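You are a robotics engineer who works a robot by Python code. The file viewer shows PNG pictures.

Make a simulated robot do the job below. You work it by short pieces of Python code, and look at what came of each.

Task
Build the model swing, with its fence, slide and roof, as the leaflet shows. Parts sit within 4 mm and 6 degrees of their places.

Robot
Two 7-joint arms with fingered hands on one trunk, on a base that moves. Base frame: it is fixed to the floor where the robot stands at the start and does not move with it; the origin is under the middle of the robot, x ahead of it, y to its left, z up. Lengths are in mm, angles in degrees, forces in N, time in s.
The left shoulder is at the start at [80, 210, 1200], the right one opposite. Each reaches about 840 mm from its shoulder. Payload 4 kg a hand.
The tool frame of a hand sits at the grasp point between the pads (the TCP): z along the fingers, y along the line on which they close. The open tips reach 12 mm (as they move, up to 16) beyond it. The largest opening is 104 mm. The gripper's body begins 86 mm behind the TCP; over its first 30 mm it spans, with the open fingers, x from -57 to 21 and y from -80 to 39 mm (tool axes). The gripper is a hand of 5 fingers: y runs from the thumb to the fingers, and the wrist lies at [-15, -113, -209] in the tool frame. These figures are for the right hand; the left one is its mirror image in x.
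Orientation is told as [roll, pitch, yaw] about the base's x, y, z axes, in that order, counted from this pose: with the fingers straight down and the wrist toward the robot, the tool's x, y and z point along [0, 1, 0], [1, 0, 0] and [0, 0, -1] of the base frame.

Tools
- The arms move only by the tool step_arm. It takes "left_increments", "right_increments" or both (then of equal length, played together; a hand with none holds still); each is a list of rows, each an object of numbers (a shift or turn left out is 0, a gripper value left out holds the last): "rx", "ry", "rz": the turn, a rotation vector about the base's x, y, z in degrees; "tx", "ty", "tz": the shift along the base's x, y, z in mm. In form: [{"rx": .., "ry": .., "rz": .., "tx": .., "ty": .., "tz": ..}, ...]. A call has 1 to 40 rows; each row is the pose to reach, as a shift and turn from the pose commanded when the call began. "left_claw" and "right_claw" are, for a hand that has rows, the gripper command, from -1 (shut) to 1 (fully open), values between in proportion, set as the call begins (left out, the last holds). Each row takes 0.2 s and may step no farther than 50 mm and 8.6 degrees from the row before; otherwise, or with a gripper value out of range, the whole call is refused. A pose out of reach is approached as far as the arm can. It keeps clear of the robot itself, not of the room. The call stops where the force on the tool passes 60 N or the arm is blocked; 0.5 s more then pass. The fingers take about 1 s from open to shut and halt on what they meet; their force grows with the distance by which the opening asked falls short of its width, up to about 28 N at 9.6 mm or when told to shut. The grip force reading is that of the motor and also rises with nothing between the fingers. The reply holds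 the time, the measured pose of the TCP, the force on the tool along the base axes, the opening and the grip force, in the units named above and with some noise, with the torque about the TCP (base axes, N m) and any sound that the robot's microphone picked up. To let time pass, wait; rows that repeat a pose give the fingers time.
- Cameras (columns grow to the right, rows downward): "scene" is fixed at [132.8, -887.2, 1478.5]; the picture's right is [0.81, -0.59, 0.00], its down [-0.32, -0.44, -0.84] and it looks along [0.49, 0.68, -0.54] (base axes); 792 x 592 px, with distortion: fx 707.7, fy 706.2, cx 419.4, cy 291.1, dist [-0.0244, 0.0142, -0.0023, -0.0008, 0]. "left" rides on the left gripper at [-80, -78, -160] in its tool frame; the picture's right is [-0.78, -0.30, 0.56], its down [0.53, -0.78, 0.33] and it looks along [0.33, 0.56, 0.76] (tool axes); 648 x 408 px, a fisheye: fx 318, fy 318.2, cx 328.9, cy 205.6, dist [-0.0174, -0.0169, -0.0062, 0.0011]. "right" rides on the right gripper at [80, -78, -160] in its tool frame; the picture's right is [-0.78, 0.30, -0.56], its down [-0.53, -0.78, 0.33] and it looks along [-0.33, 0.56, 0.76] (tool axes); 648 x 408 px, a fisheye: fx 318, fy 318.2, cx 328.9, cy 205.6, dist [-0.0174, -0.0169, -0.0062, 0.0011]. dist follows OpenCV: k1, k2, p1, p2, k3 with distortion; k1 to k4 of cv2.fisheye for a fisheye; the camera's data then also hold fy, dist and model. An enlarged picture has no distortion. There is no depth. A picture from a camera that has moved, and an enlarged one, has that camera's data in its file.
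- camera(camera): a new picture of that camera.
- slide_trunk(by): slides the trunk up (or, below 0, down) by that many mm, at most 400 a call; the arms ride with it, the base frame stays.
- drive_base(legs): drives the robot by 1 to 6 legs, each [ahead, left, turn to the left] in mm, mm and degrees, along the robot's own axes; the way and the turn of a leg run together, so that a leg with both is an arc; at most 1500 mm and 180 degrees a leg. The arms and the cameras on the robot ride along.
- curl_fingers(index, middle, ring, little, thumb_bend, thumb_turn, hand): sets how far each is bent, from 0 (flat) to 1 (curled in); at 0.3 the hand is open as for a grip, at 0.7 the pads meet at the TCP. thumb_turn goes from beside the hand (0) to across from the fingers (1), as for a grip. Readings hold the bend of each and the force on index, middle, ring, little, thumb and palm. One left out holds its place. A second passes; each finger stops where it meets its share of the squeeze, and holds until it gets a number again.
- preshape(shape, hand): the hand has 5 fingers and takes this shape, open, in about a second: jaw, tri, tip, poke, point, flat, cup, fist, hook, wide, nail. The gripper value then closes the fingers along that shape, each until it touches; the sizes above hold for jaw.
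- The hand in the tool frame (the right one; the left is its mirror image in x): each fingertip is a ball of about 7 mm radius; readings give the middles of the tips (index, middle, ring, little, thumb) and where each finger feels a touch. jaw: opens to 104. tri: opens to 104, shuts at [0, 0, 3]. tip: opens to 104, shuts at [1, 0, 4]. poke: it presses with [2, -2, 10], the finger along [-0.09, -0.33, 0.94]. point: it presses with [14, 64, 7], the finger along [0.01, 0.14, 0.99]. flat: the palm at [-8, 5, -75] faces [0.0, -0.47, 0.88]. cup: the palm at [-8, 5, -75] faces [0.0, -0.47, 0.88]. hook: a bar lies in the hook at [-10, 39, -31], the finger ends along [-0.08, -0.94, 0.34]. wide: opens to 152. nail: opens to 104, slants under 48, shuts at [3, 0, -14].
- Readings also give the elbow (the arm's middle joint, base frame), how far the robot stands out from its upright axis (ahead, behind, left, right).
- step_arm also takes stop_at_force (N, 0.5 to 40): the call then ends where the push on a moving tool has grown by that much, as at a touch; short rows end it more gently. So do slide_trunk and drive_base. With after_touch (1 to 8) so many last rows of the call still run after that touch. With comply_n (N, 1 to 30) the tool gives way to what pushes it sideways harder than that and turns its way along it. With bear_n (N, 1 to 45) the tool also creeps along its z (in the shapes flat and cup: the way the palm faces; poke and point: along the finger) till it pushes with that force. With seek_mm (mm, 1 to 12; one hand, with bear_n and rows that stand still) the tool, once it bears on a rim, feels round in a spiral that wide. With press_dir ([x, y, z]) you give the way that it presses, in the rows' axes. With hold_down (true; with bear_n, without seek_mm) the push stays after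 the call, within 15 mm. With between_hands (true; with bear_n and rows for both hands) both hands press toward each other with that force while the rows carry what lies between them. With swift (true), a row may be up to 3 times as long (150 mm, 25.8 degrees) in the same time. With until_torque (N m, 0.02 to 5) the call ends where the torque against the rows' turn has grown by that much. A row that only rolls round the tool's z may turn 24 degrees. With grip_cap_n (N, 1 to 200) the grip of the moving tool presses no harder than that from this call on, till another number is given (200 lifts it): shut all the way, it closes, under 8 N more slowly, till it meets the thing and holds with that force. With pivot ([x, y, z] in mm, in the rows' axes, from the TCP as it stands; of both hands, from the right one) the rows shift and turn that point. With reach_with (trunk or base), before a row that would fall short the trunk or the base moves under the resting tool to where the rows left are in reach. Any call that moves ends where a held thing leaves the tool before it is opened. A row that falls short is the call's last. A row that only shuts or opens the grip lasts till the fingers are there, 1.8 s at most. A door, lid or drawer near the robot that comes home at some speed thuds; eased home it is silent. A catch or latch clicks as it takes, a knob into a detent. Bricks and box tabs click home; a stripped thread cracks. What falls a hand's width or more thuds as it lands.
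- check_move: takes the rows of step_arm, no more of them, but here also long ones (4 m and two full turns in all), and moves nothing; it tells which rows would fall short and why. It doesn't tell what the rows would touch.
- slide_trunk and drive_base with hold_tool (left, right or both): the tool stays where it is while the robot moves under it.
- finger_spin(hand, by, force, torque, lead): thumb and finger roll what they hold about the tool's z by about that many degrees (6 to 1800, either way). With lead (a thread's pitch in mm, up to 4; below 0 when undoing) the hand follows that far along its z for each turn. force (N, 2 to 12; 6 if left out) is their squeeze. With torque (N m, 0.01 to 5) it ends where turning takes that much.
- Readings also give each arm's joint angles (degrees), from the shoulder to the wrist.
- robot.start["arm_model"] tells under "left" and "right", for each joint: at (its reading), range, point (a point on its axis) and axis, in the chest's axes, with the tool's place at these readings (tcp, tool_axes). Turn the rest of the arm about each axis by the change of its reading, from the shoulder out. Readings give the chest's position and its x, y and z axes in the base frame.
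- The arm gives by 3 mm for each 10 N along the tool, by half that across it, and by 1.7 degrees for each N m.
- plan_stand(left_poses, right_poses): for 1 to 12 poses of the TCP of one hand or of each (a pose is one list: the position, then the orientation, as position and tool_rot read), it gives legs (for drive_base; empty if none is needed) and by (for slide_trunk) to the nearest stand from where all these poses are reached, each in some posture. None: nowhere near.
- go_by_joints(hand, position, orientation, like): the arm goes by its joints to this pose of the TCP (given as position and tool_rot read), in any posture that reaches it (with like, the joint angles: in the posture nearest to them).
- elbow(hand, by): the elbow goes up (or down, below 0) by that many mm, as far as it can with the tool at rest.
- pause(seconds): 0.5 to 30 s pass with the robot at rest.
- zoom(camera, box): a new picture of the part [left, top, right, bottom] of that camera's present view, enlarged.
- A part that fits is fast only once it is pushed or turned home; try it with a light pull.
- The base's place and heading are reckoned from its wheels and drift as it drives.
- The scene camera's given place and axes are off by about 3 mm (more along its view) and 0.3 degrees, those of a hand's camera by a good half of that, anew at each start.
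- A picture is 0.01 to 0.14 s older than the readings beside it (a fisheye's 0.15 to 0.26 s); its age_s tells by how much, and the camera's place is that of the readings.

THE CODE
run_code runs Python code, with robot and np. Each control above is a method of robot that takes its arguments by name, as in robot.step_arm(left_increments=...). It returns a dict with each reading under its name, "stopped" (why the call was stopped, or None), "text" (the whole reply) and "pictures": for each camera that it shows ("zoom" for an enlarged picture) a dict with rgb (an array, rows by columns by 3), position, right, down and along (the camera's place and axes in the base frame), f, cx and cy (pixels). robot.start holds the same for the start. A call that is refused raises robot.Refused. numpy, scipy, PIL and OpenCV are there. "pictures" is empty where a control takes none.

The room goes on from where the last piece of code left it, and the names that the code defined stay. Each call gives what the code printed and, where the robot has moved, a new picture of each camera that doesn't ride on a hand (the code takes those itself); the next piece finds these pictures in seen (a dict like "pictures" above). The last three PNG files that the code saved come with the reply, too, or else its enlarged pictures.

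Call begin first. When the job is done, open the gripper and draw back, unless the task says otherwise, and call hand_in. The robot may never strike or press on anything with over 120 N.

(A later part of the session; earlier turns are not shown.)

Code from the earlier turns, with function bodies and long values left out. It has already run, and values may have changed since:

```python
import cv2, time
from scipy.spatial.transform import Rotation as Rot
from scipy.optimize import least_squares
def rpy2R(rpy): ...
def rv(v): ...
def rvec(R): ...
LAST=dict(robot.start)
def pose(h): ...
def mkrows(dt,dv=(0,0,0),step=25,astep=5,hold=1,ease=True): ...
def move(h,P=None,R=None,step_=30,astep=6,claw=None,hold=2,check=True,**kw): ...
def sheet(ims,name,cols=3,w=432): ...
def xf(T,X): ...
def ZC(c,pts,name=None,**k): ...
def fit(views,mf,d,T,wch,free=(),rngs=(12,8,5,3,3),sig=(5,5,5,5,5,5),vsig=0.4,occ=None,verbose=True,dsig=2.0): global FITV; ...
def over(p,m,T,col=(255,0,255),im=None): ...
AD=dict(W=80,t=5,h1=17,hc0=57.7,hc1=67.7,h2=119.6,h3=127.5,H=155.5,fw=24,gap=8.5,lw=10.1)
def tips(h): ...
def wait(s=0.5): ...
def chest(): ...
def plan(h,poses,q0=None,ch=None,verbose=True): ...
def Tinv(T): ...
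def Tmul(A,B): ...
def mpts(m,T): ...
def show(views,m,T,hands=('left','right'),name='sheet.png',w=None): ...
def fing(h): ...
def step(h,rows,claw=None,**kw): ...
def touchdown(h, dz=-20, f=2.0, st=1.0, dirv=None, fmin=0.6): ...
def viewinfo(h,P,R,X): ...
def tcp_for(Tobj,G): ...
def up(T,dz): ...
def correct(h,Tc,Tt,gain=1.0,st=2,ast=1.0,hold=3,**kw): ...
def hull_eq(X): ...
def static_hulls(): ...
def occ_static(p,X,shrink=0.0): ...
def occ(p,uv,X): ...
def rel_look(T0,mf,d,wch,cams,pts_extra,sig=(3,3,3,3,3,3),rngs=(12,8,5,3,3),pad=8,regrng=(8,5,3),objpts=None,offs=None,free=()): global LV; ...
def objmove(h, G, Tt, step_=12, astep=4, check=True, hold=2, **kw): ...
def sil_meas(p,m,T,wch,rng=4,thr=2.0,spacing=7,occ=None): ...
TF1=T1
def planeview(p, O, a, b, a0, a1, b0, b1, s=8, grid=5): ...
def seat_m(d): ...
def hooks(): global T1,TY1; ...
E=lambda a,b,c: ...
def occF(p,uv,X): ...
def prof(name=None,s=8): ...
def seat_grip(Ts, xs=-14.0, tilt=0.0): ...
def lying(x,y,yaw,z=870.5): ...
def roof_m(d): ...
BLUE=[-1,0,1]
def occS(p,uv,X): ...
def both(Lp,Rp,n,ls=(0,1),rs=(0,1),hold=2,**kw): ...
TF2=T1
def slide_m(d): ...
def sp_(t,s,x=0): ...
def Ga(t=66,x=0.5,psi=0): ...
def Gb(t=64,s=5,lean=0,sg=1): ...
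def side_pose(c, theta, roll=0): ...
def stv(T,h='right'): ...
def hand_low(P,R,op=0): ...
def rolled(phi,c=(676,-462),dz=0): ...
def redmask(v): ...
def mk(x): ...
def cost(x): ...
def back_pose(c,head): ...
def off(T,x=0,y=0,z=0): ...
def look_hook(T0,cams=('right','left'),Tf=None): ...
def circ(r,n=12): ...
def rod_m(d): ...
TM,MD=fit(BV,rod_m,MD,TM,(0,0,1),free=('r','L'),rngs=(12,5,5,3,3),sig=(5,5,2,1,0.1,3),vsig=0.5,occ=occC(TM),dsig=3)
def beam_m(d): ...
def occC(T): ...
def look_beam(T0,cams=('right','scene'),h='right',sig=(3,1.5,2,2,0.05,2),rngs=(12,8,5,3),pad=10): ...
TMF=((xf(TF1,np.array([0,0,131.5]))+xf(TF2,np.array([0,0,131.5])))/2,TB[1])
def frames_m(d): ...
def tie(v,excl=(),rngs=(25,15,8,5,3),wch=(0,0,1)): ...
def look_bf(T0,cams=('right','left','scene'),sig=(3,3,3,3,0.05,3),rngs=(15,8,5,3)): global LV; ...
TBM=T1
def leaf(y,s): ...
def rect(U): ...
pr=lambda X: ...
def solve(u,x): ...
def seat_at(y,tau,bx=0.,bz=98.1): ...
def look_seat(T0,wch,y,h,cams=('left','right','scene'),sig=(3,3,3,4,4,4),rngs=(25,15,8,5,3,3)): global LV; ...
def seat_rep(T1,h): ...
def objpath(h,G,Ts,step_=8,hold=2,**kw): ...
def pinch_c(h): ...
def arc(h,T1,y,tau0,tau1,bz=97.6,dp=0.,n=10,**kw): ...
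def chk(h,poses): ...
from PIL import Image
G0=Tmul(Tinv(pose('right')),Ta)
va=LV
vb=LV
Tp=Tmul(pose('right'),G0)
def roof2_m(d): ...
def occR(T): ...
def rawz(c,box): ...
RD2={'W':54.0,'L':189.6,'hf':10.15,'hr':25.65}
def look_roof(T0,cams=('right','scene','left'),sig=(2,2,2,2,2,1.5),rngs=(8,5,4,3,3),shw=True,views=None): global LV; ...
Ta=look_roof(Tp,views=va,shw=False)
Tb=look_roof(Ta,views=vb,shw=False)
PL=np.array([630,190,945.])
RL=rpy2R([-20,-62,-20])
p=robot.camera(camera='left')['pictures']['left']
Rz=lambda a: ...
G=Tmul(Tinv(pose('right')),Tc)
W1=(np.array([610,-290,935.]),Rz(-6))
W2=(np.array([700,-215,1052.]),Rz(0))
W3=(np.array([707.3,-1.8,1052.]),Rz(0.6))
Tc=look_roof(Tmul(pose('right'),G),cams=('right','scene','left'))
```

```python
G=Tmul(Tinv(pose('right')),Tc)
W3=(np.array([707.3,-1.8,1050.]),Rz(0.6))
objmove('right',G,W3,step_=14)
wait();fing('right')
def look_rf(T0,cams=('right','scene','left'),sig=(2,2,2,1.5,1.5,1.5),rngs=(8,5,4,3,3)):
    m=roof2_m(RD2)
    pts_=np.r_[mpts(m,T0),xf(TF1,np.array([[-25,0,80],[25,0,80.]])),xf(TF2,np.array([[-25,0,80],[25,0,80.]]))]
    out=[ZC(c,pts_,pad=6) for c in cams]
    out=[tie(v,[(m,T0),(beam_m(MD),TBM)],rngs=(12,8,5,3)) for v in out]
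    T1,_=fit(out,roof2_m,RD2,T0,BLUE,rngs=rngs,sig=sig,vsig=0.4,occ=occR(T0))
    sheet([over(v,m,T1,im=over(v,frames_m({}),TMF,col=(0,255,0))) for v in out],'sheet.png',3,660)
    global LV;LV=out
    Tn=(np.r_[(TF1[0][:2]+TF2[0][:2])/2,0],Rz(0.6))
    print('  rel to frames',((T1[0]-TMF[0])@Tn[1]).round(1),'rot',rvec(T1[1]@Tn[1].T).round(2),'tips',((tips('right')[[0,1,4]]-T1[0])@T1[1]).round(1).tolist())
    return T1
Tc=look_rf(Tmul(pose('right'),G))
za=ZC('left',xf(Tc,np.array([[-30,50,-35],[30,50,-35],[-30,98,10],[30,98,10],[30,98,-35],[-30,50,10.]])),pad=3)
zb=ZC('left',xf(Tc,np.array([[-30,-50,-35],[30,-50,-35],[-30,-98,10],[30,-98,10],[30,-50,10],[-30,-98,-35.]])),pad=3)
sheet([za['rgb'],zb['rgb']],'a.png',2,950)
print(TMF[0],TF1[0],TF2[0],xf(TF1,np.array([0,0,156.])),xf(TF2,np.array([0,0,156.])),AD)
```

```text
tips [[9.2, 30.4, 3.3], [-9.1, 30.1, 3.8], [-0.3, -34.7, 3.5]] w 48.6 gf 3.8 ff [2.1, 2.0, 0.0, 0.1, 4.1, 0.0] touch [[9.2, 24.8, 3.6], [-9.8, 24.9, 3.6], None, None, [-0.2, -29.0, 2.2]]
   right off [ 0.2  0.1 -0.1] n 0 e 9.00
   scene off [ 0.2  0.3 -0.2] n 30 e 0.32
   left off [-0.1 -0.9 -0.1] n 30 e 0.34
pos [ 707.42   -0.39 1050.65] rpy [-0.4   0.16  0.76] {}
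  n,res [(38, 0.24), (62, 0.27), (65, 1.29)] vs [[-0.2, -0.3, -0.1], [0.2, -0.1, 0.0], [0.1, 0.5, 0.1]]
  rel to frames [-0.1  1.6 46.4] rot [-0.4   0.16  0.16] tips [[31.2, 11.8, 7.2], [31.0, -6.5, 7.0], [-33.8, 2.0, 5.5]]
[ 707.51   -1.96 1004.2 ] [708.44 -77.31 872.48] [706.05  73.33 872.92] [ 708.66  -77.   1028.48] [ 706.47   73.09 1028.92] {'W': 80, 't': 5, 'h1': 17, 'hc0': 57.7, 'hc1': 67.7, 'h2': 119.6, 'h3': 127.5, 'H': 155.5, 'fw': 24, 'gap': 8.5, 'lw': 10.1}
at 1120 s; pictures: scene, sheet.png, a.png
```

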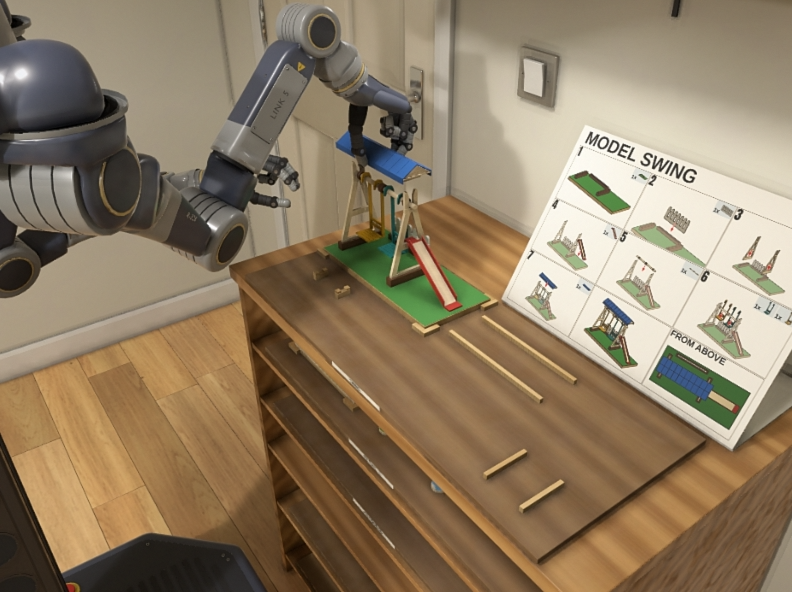

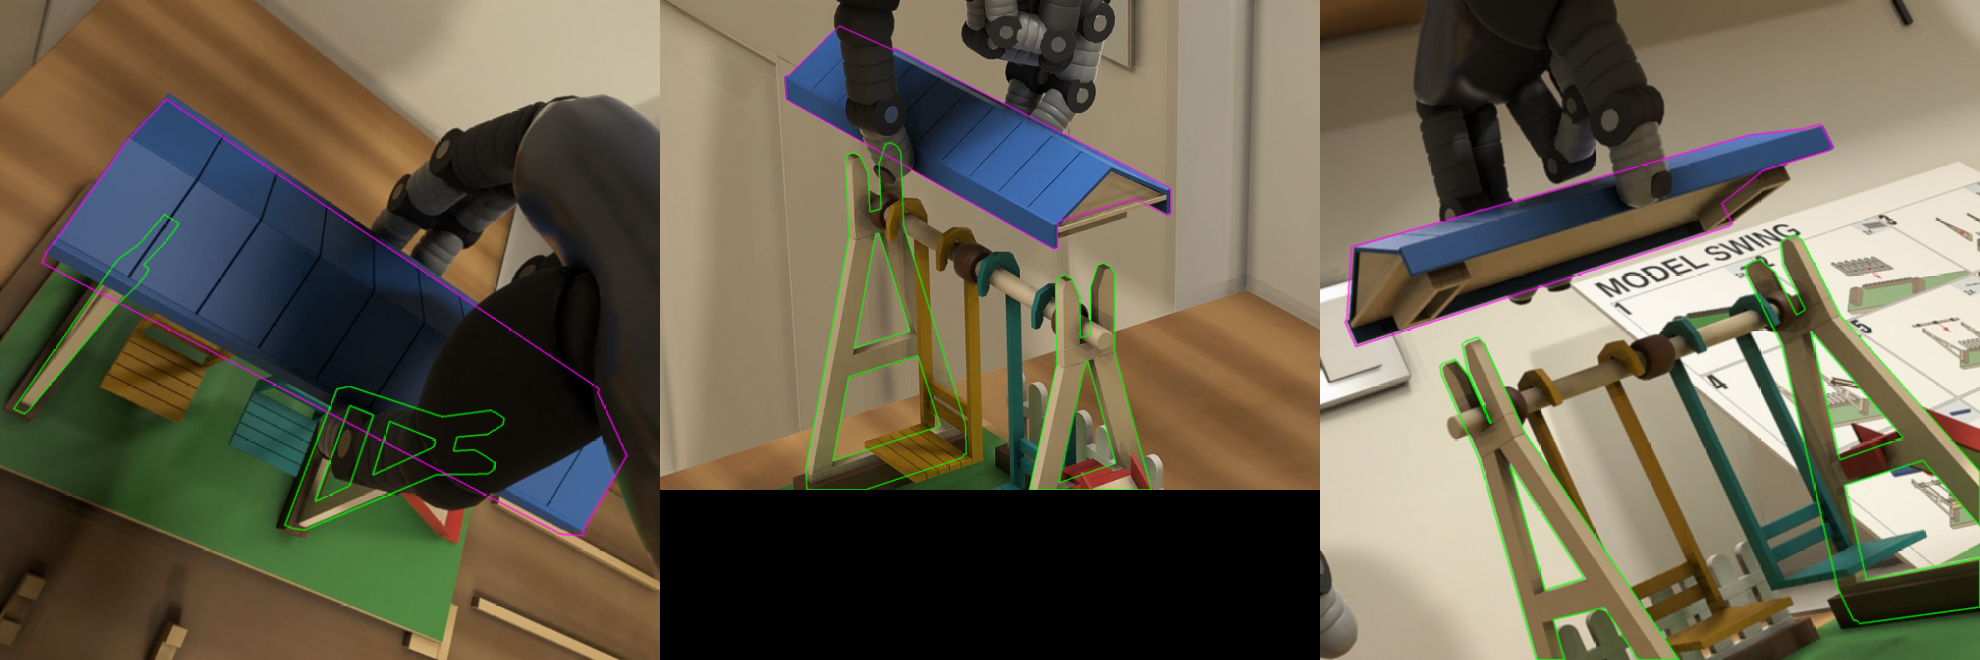

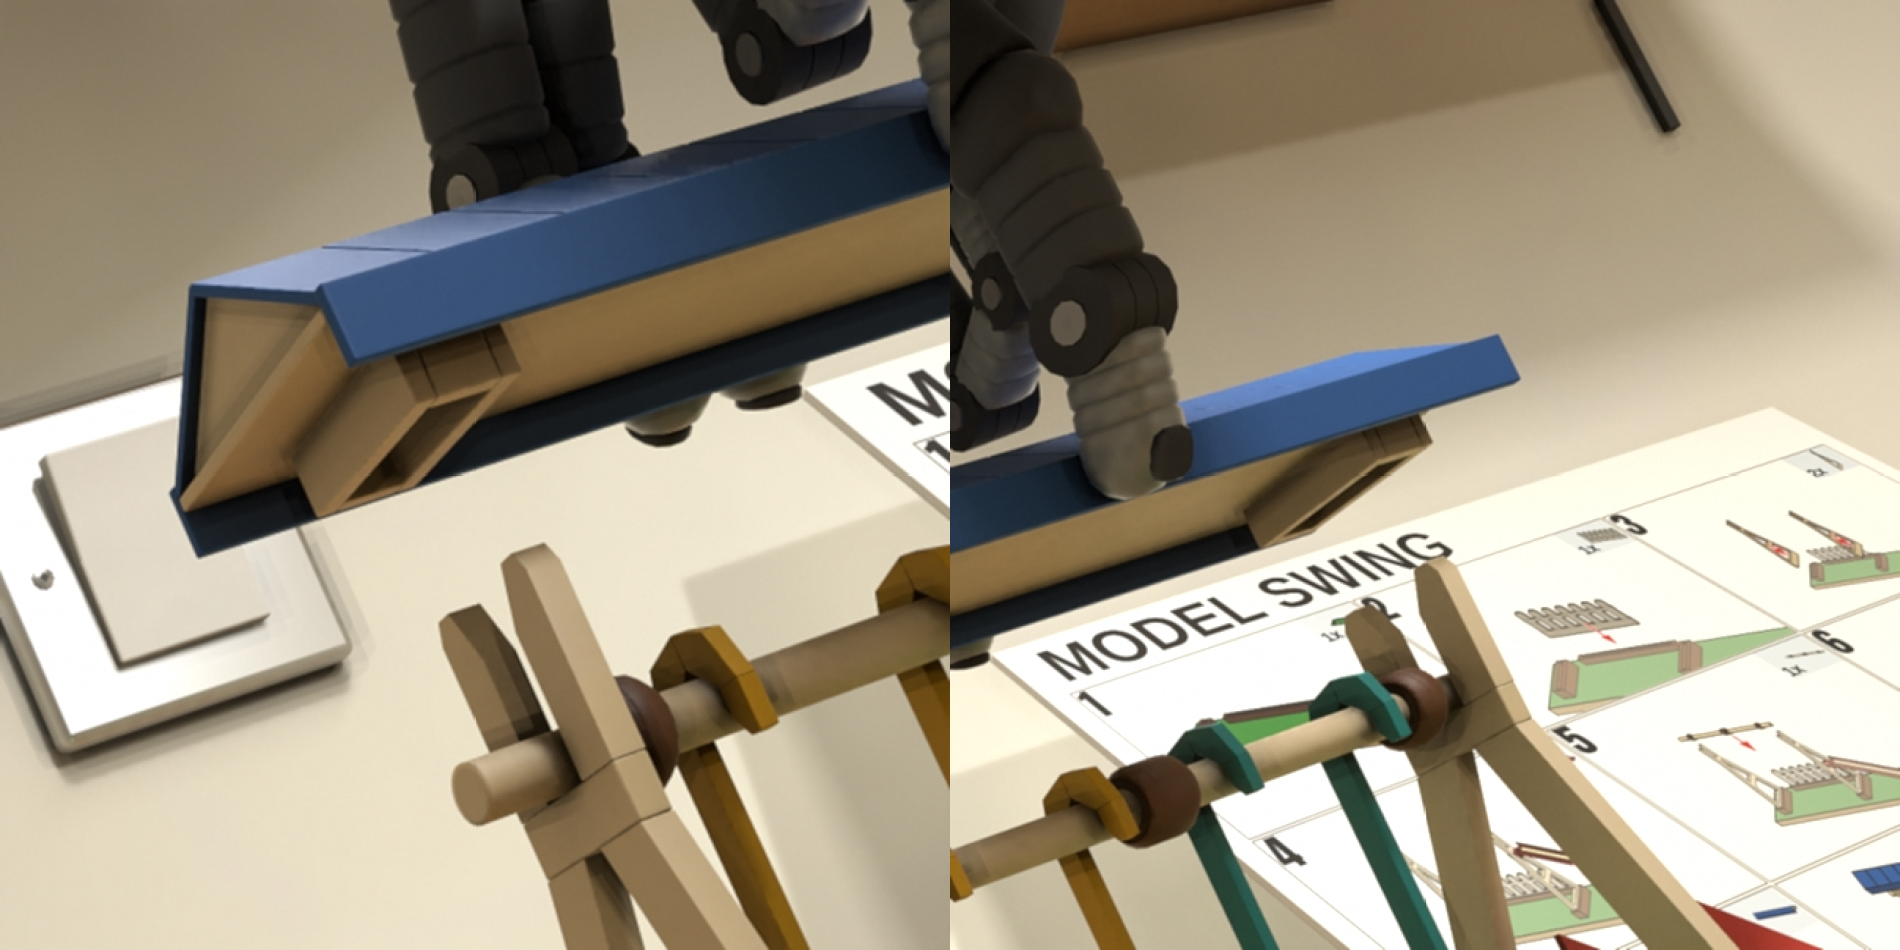

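```python
def proj(p,X):
    d=np.atleast_2d(X)-p['position'];z=d@p['along'];return np.stack([p['cx']+p['f']*(d@p['right'])/z,p['cy']+p.get('fy',p['f'])*(d@p['down'])/z],1)
print(za['rgb'].shape,zb['rgb'].shape,[k for k in za if k!='rgb'])
def crop(p,X,r=110,s=4,marks=()):
    u=proj(p,X)[0];x0,y0=int(u[0]-r),int(u[1]-r)
    M=np.array([[s,0,-x0*s+(s-1)/2],[0,s,-y0*s+(s-1)/2]],float)
    im=cv2.warpAffine(p['rgb'],M,(2*r*s,2*r*s),flags=cv2.INTER_CUBIC)
    im=np.clip((im/255.)**0.65*255,0,255).astype(np.uint8)
    for P_,col in marks:
        q=((proj(p,P_)-[x0,y0]+0.5)*s-0.5).round().astype(np.int32);cv2.polylines(im,[q],True,col,1,cv2.LINE_AA)
    return im,(x0,y0,s)
rect=lambda a,b,y,z:np.array([[-a,y-b,z],[a,y-b,z],[a,y+b,z],[-a,y+b,z]],float)
ia,ca=crop(za,xf(Tc,np.array([0,75,0.])),r=75,s=6)
ib,cb=crop(zb,xf(Tc,np.array([0,-75,0.])),r=75,s=6)
Image.fromarray(np.hstack([ia,ib])).save('a.png');print(ca,cb)
```

```text
(648, 648, 3) (648, 648, 3) ['position', 'right', 'down', 'along', 'f', 'cx', 'cy', 'age_s', 'cam', 'tool', 'q', 'tips', 'tools', 'corr']
(194, 216, 6) (184, 256, 6)
at 1120 s; pictures: a.png
```

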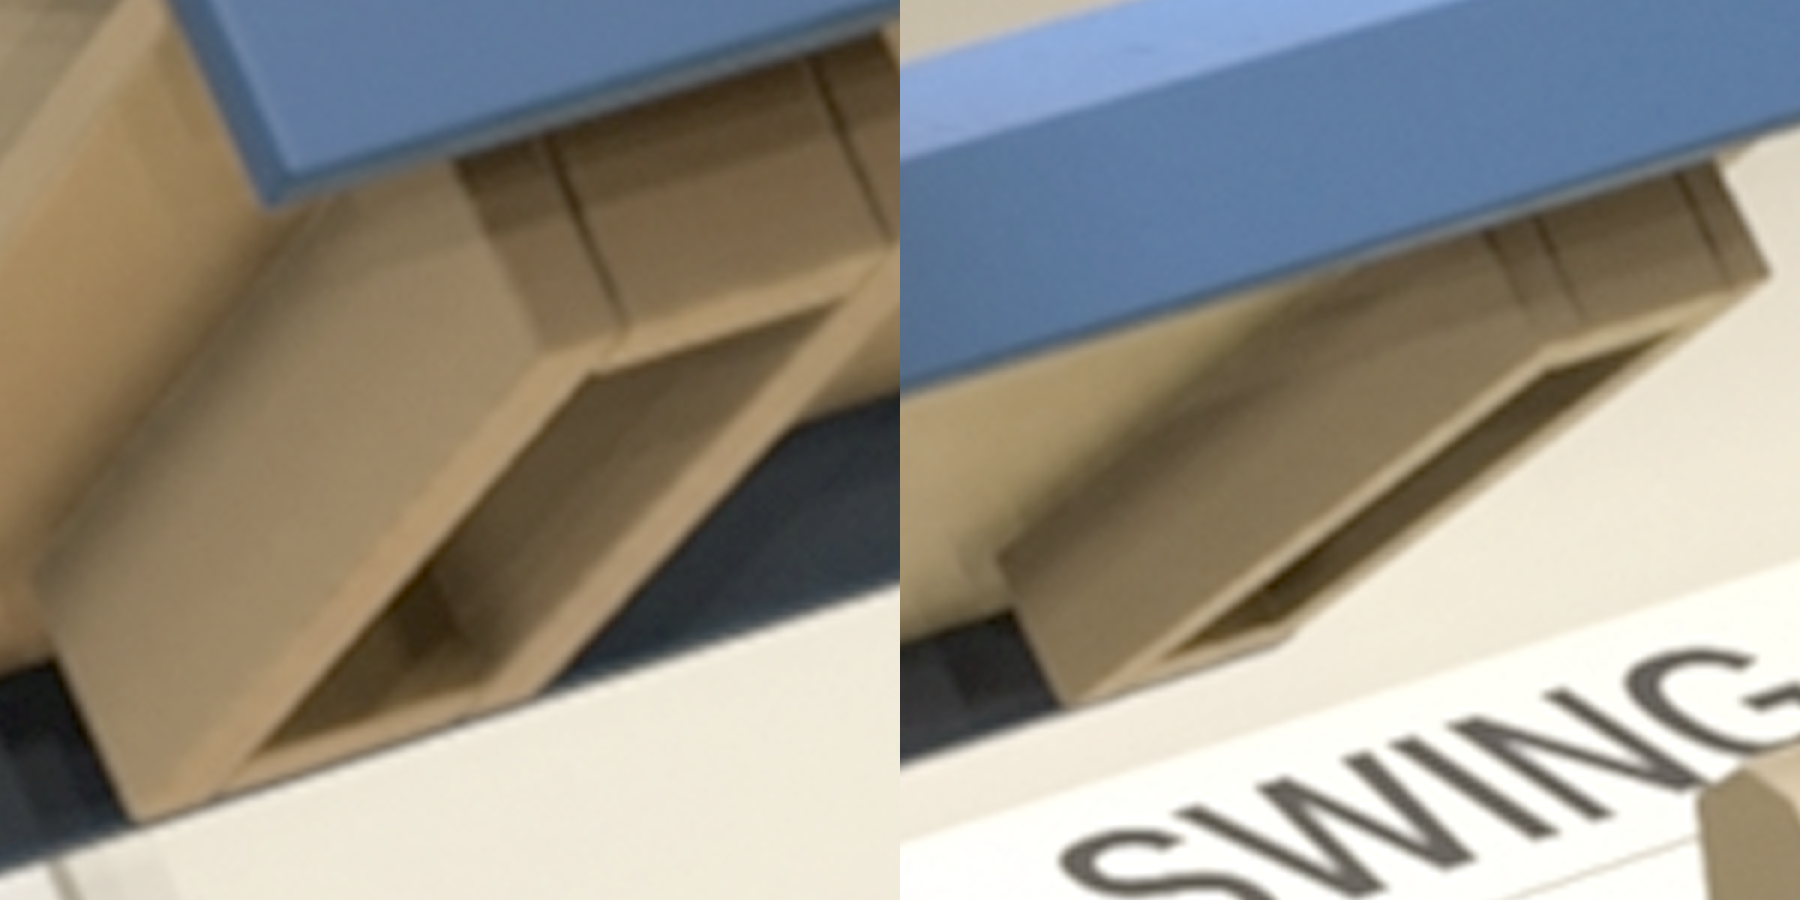

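```python
def unc(c,pts): x0,y0,s=c;return (np.array(pts,float)+0.5)/s-0.5+[x0,y0]
ua=unc(ca,[(592,372),(850,292),(480,678),(250,755),(543,352),(135,822),(527,700),(33,580)])
ub=unc(cb,[(645,368),(780,328),(378,625),(255,660),(635,338),(168,702),(395,638),(98,556),(871,275)])
def sockpts(x,y):
    a,b,t,zb_,zc=x[:5]
    return np.array([[-a,y+b,zb_],[-a,y-b,zb_],[a,y-b,zb_],[a,y+b,zb_],[-a-t,y+b+t,zb_],[a+t,y+b+t,zb_],[a+t,y-b-t,zb_],[a+t,y+b+t,zc],[-a-t,y-b-t,zb_]])
zat=tie(za,[(roof2_m(RD2),Tc),(beam_m(MD),TBM)],rngs=(12,8,5,3));zbt=tie(zb,[(roof2_m(RD2),Tc),(beam_m(MD),TBM)],rngs=(12,8,5,3))
lv=LV[2];dshift=lv['position']-za['position'];print('shift',dshift)
def f(x):
    return np.r_[(proj(zat,xf(Tc,sockpts(x,x[5])[:8]))-ua).ravel(),(proj(zbt,xf(Tc,sockpts(x,x[6])))-ub).ravel()]
s_=least_squares(f,[13,3.5,2,-2,6,75,-75]);print(s_.x.round(2),np.abs(s_.fun).max().round(2))
SK=s_.x
print('fork tips in roof frame',((np.array([xf(TF2,np.array([0,0,155.5])),xf(TF1,np.array([0,0,155.5]))])-Tc[0])@Tc[1]).round(1))
fa,_=crop(zat,xf(TF2,np.array([0,0,150.])),r=75,s=6,marks=[(xf(TF2,rect(1.5,2.5,0,155.5)+[k,0,0]),(255,0,255)) for k in(-8.5,8.5)])
fb,_=crop(zbt,xf(TF1,np.array([0,0,150.])),r=75,s=6,marks=[(xf(TF1,rect(1.5,2.5,0,155.5)+[k,0,0]),(255,0,255)) for k in(-8.5,8.5)])
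Image.fromarray(np.hstack([fa,fb])).save('a.png')
```

```text
left off [ 0.  -0.2 -0.5] n 2 e 1.60
   left off [-0.3  0.5  1.8] n 20 e 1.33
shift [0.67 1.64 0.38]
[ 12.65   4.47   2.86  -3.03   5.64  73.56 -76.55] 2.04
fork tips in roof frame [[  0.1  73.6 -21.7]
 [  0.3 -76.5 -23.2]]
at 1120 s; pictures: a.png
```

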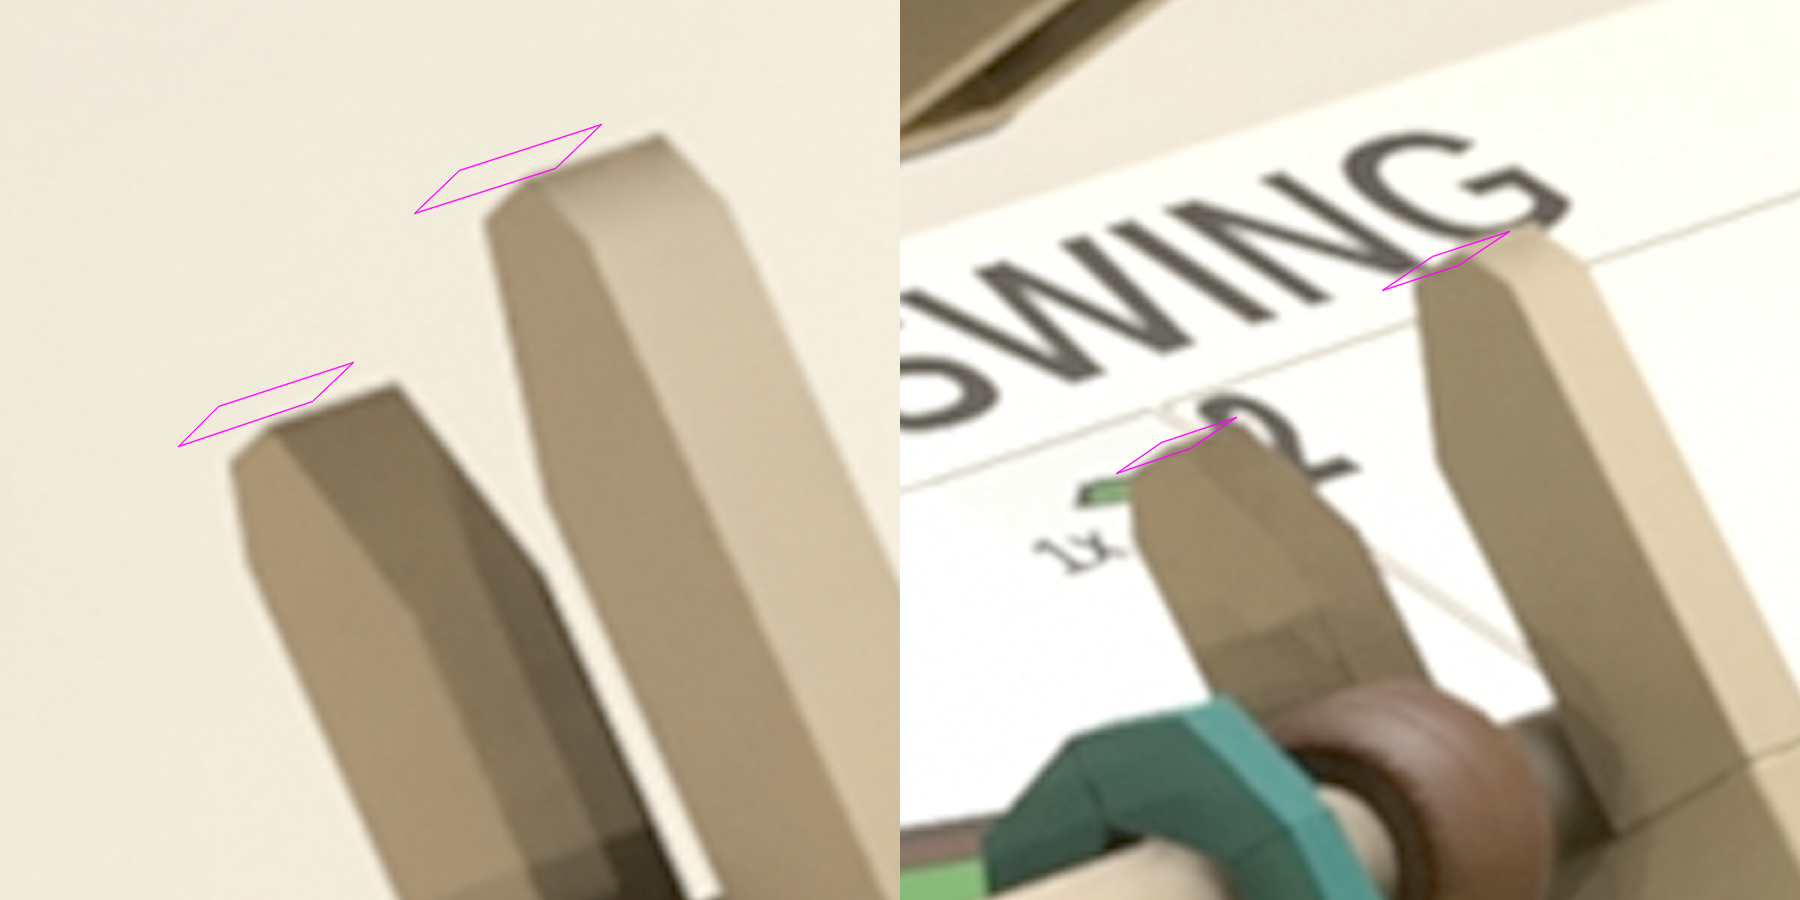

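```python
TRT=(np.array([707.5,-2.1,1022.6]),rv(np.array([0.1,0,0]))@Rz(0.7))
Tc=correct('right',Tc,up(TRT,12.5),st=2)
Tc=look_rf(Tc)
def closeups(T):
    za=ZC('left',xf(T,np.array([[-30,55,-25],[30,55,-25],[-30,96,10],[30,96,10],[30,96,-25],[-30,55,10.]])),pad=2)
    zb=ZC('left',xf(T,np.array([[-30,-55,-25],[30,-55,-25],[-30,-96,10],[30,-96,10],[30,-55,10],[-30,-96,-25.]])),pad=2)
    zc=ZC('scene',xf(T,np.array([[-30,-55,-25],[30,-55,-25],[-30,-96,10],[30,-96,20],[30,-55,10],[-30,-96,-25.]])),pad=2)
    g=lambda im:np.clip((im/255.)**0.75*255,0,255).astype(np.uint8)
    sheet([g(za['rgb']),g(zb['rgb']),g(zc['rgb'])],'a.png',3,660);return za,zb,zc
za,zb,zc=closeups(Tc);fing('right')
```

```text
right off [ 0.8 -1.4 -0.2] n 24 e 0.11
   scene off [ 0.2  0.5 -0.2] n 54 e 1.44
   left off [-0.2 -1.4 -0.9] n 50 e 0.31
pos [ 707.66   -1.46 1035.43] rpy [ 0.24 -0.22  0.54] {}
  n,res [(50, 0.2), (65, 0.27), (50, 0.99)] vs [[-0.4, -0.2, -0.2], [0.3, -0.0, 0.4], [0.1, 0.2, -0.2]]
  rel to frames [ 0.1  0.5 31.2] rot [ 0.24 -0.22 -0.06] tips [[31.3, 12.1, 7.5], [31.2, -6.2, 7.3], [-33.7, 2.1, 5.8]]
  tips [[9.2, 30.4, 3.3], [-9.1, 30.1, 3.8], [-0.3, -34.7, 3.5]] w 48.6 gf 4.4 ff [2.2, 1.9, 0.0, 0.0, 4.1, 0.0] touch [[9.2, 25.1, 4.5], [-9.3, 24.7, 3.4], None, None, [0.3, -28.9, 2.8]]
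at 1123 s; pictures: scene, sheet.png, a.png
```

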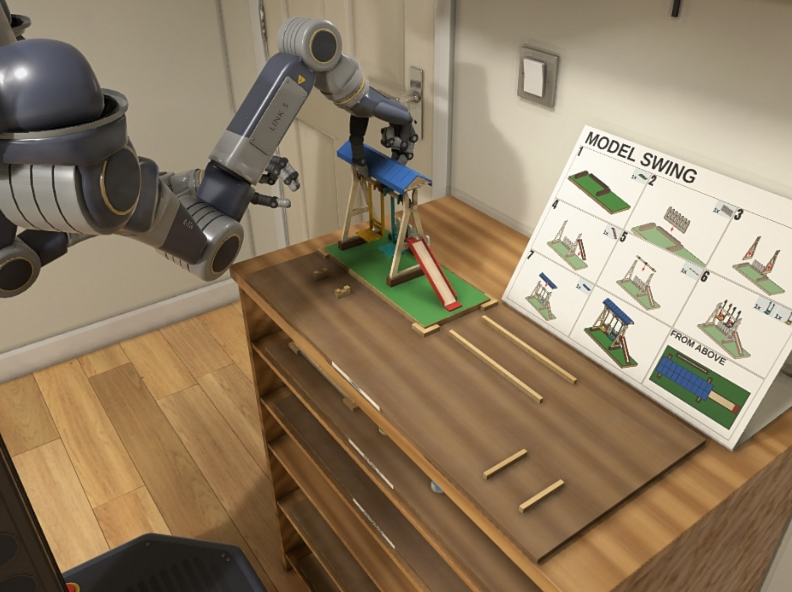

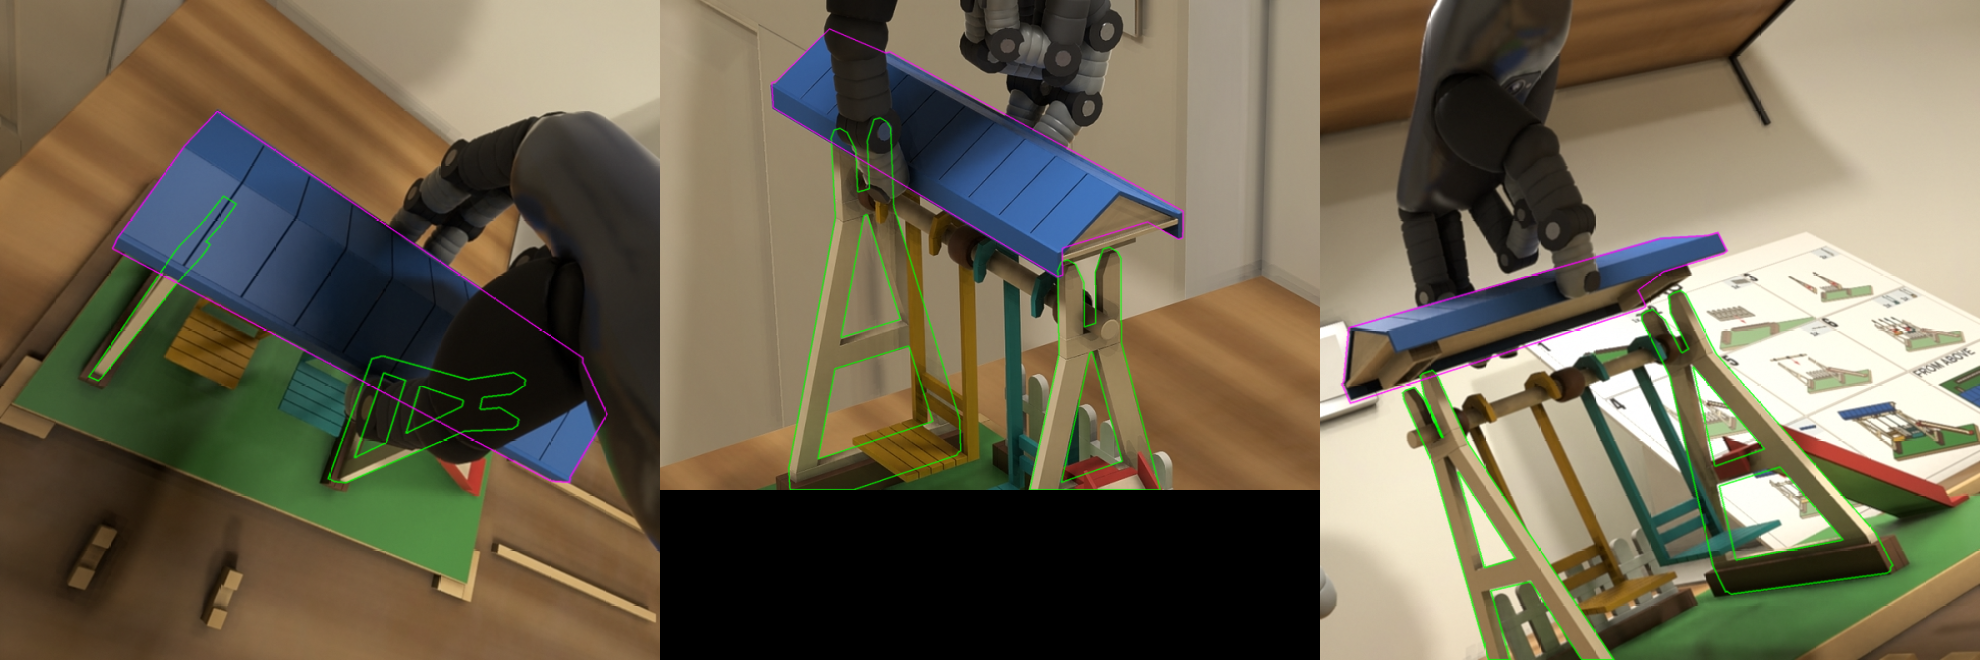

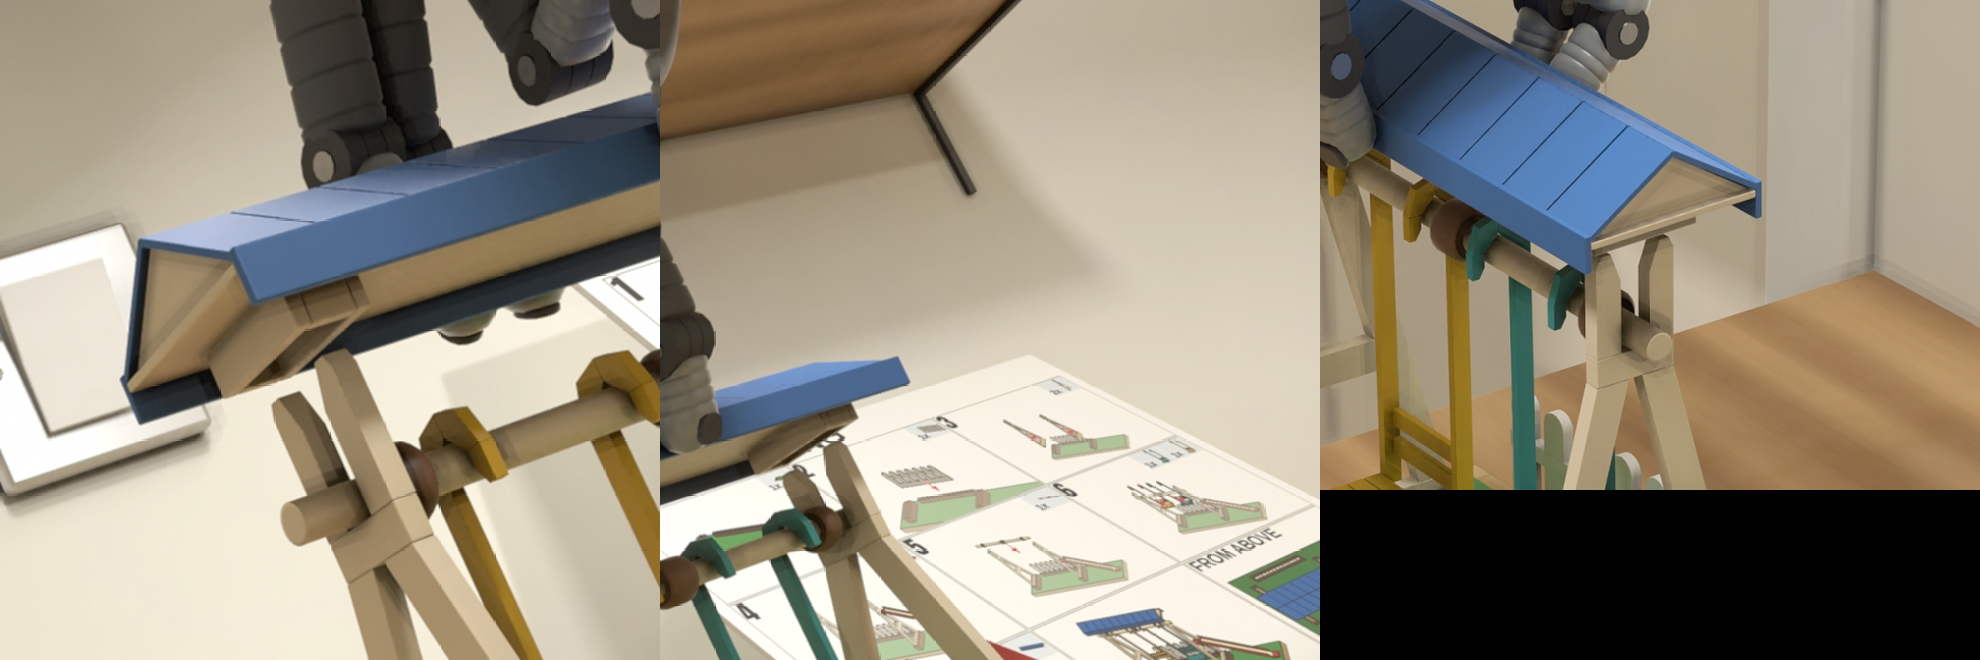

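```python
f0=np.array(wait()['right_mean force']);P0=pose('right')[0]
G=Tmul(Tinv(pose('right')),Tc)
step('right',mkrows((0,-0.5,-7.5),(0,0,0),1.0,4,2,False),stop_at_force=2.5)
print(np.array(wait()['right_mean force'])-f0,pose('right')[0]-P0)
Tc=look_rf(Tmul(pose('right'),G))
za,zb,zc=closeups(Tc);fing('right')
```

```text
[ 0.64  0.09 -0.16] [ 0.2 -0.6 -7.2]
   right off [ 0.4 -0.2 -0.1] n 16 e 0.09
   scene off [ 0.2  0.7 -0.3] n 57 e 1.53
   left off [-0.5 -1.4 -1.5] n 54 e 0.41
pos [ 707.75   -2.5  1027.67] rpy [ 0.23 -0.21  0.52] {}
  n,res [(48, 0.31), (68, 0.27), (51, 0.57)] vs [[-0.3, -0.1, -0.0], [0.3, 0.0, 0.4], [0.1, 0.1, -0.3]]
  rel to frames [ 0.2 -0.5 23.5] rot [ 0.23 -0.2  -0.08] tips [[31.4, 12.5, 8.1], [31.3, -5.8, 7.8], [-33.6, 2.5, 6.3]]
  tips [[9.2, 30.4, 3.3], [-9.1, 30.1, 3.8], [-0.3, -34.7, 3.5]] w 48.6 gf 4.2 ff [2.2, 2.0, 0.1, 0.1, 4.0, 0.0] touch [[8.7, 24.9, 4.1], [-9.1, 25.0, 4.1], None, None, [-0.1, -28.5, 2.7]]
at 1126 s; pictures: scene, sheet.png, a.png
```

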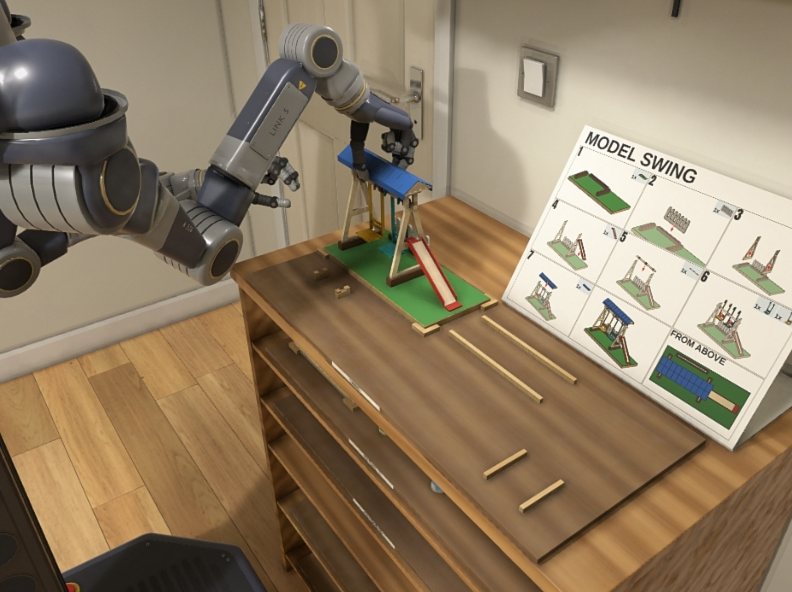

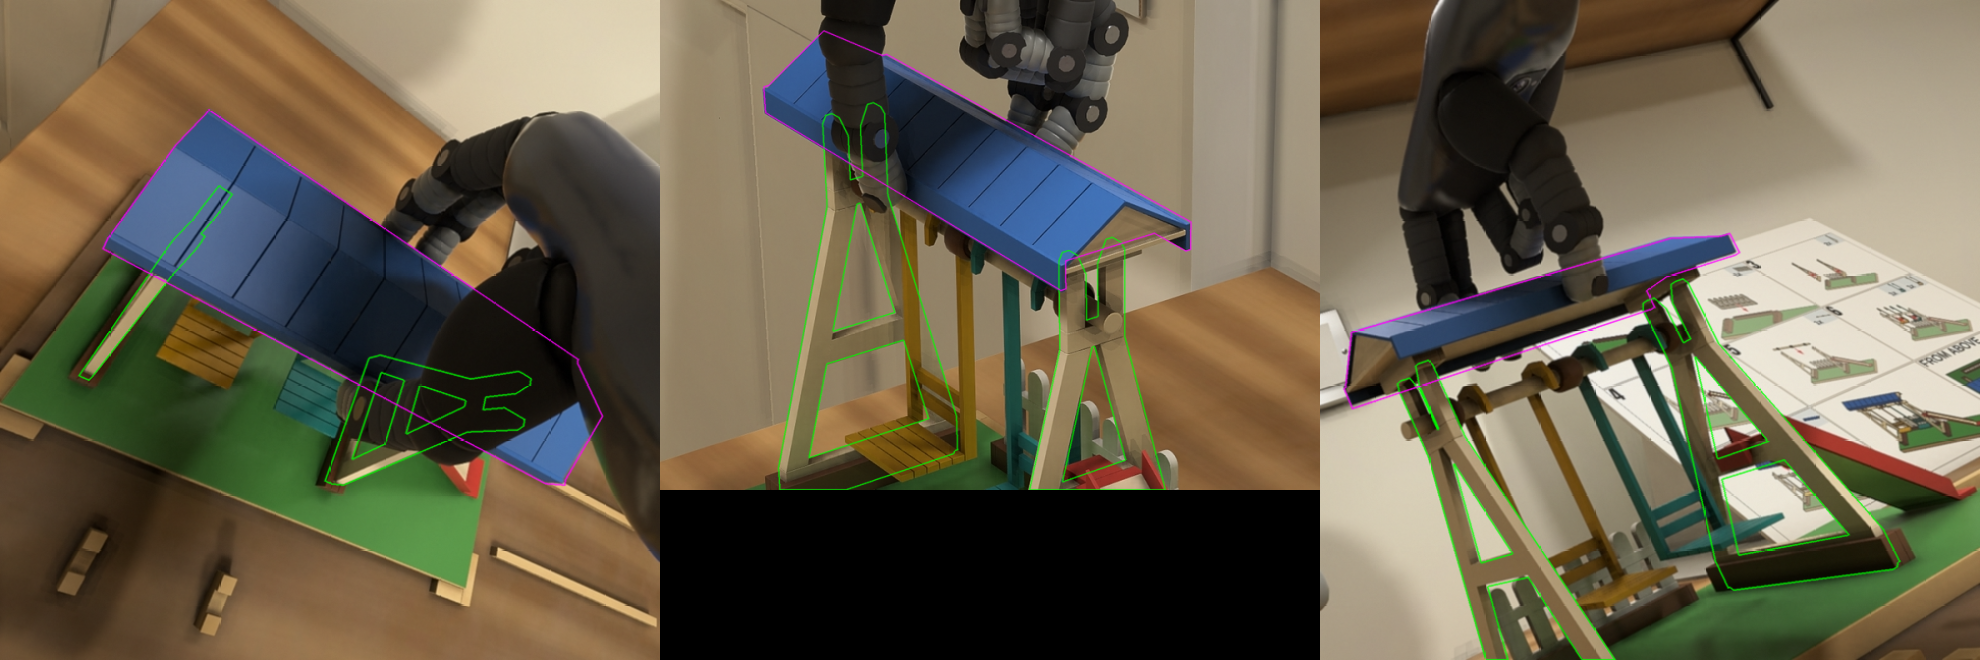

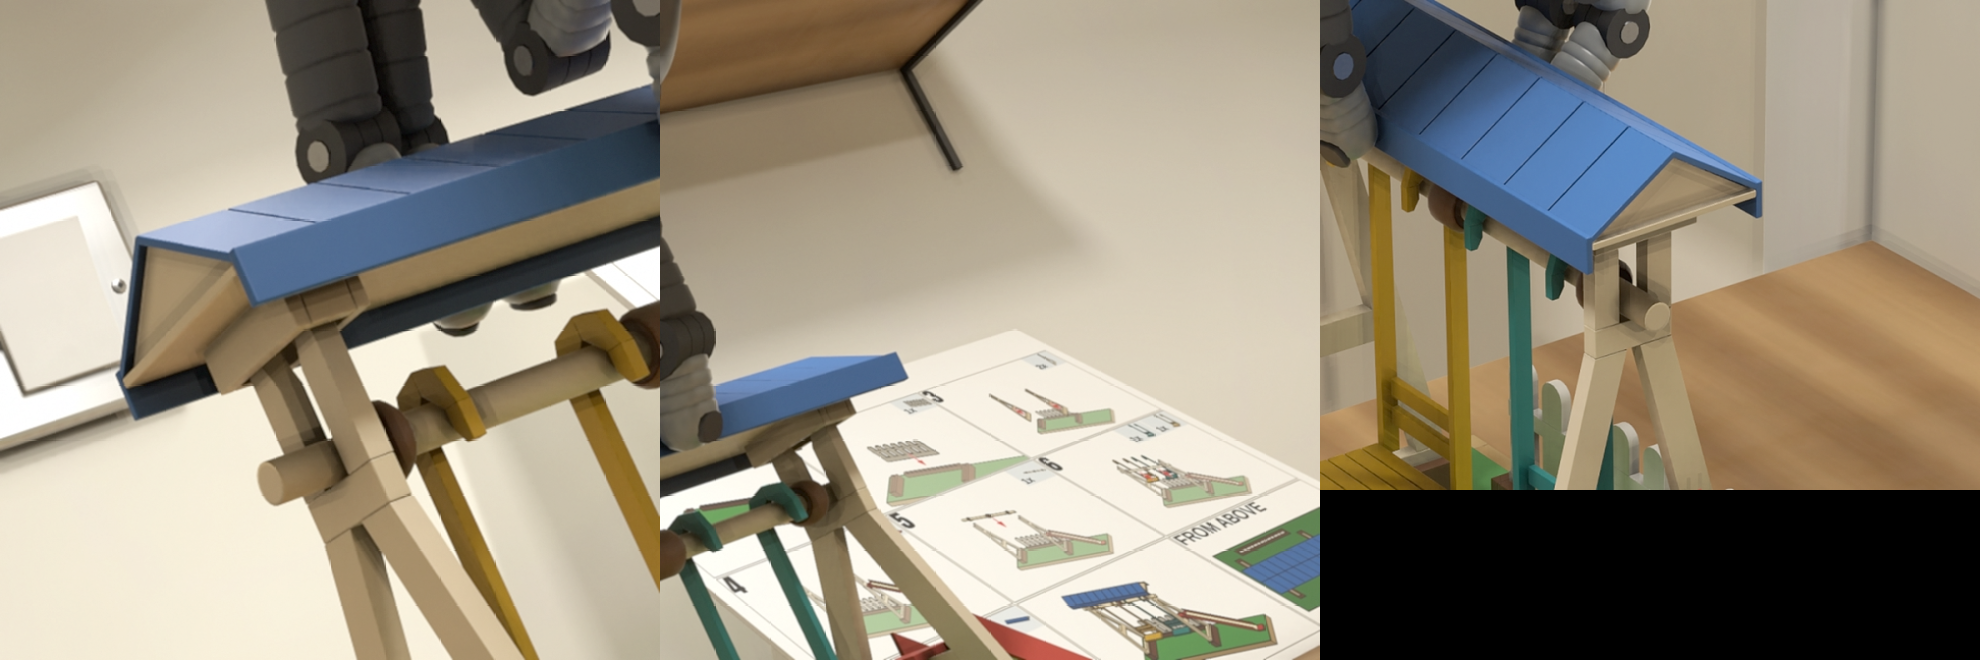

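```python
G=Tmul(Tinv(pose('right')),Tc)
touchdown('right',-8,f=2.0,st=0.8,fmin=0.9)
Tc=look_rf(Tmul(pose('right'),G))
za,zb,zc=closeups(Tc);fing('right');print(np.array(wait()['right_mean force'])-f0)
```

```text
! stopped in row 10 (right hand): the force on the tool change
  touchdown moved [-0.7 -1.3 -6.5] dF [-0.11  0.18  0.83]
   right off [ 0.5 -1.1 -0.1] n 22 e 0.06
   scene off [ 0.1  0.6 -0.5] n 47 e 1.64
   left off [-0.3 -1.5 -1.5] n 48 e 0.21
pos [ 707.31   -2.66 1022.5 ] rpy [-0.05 -0.07  0.55] {}
  n,res [(52, 0.29), (65, 0.28), (50, 0.6)] vs [[-0.3, -0.2, -0.2], [0.2, 0.0, 0.4], [0.1, 0.1, -0.3]]
  rel to frames [-0.2 -0.7 18.3] rot [-0.05 -0.07 -0.05] tips [[31.1, 11.4, 6.9], [31.0, -7.0, 6.5], [-33.9, 1.3, 4.9]]
  tips [[9.2, 30.4, 3.3], [-9.1, 30.1, 3.8], [-0.3, -34.7, 3.5]] w 48.5 gf 4.4 ff [2.0, 2.1, 0.0, 0.0, 4.3, 0.0] touch [[8.9, 25.0, 4.2], [-8.9, 24.9, 3.9], None, None, [-0.9, -29.1, 3.2]]
[0.58 0.15 0.51]
at 1131 s; pictures: scene, sheet.png, a.png
```

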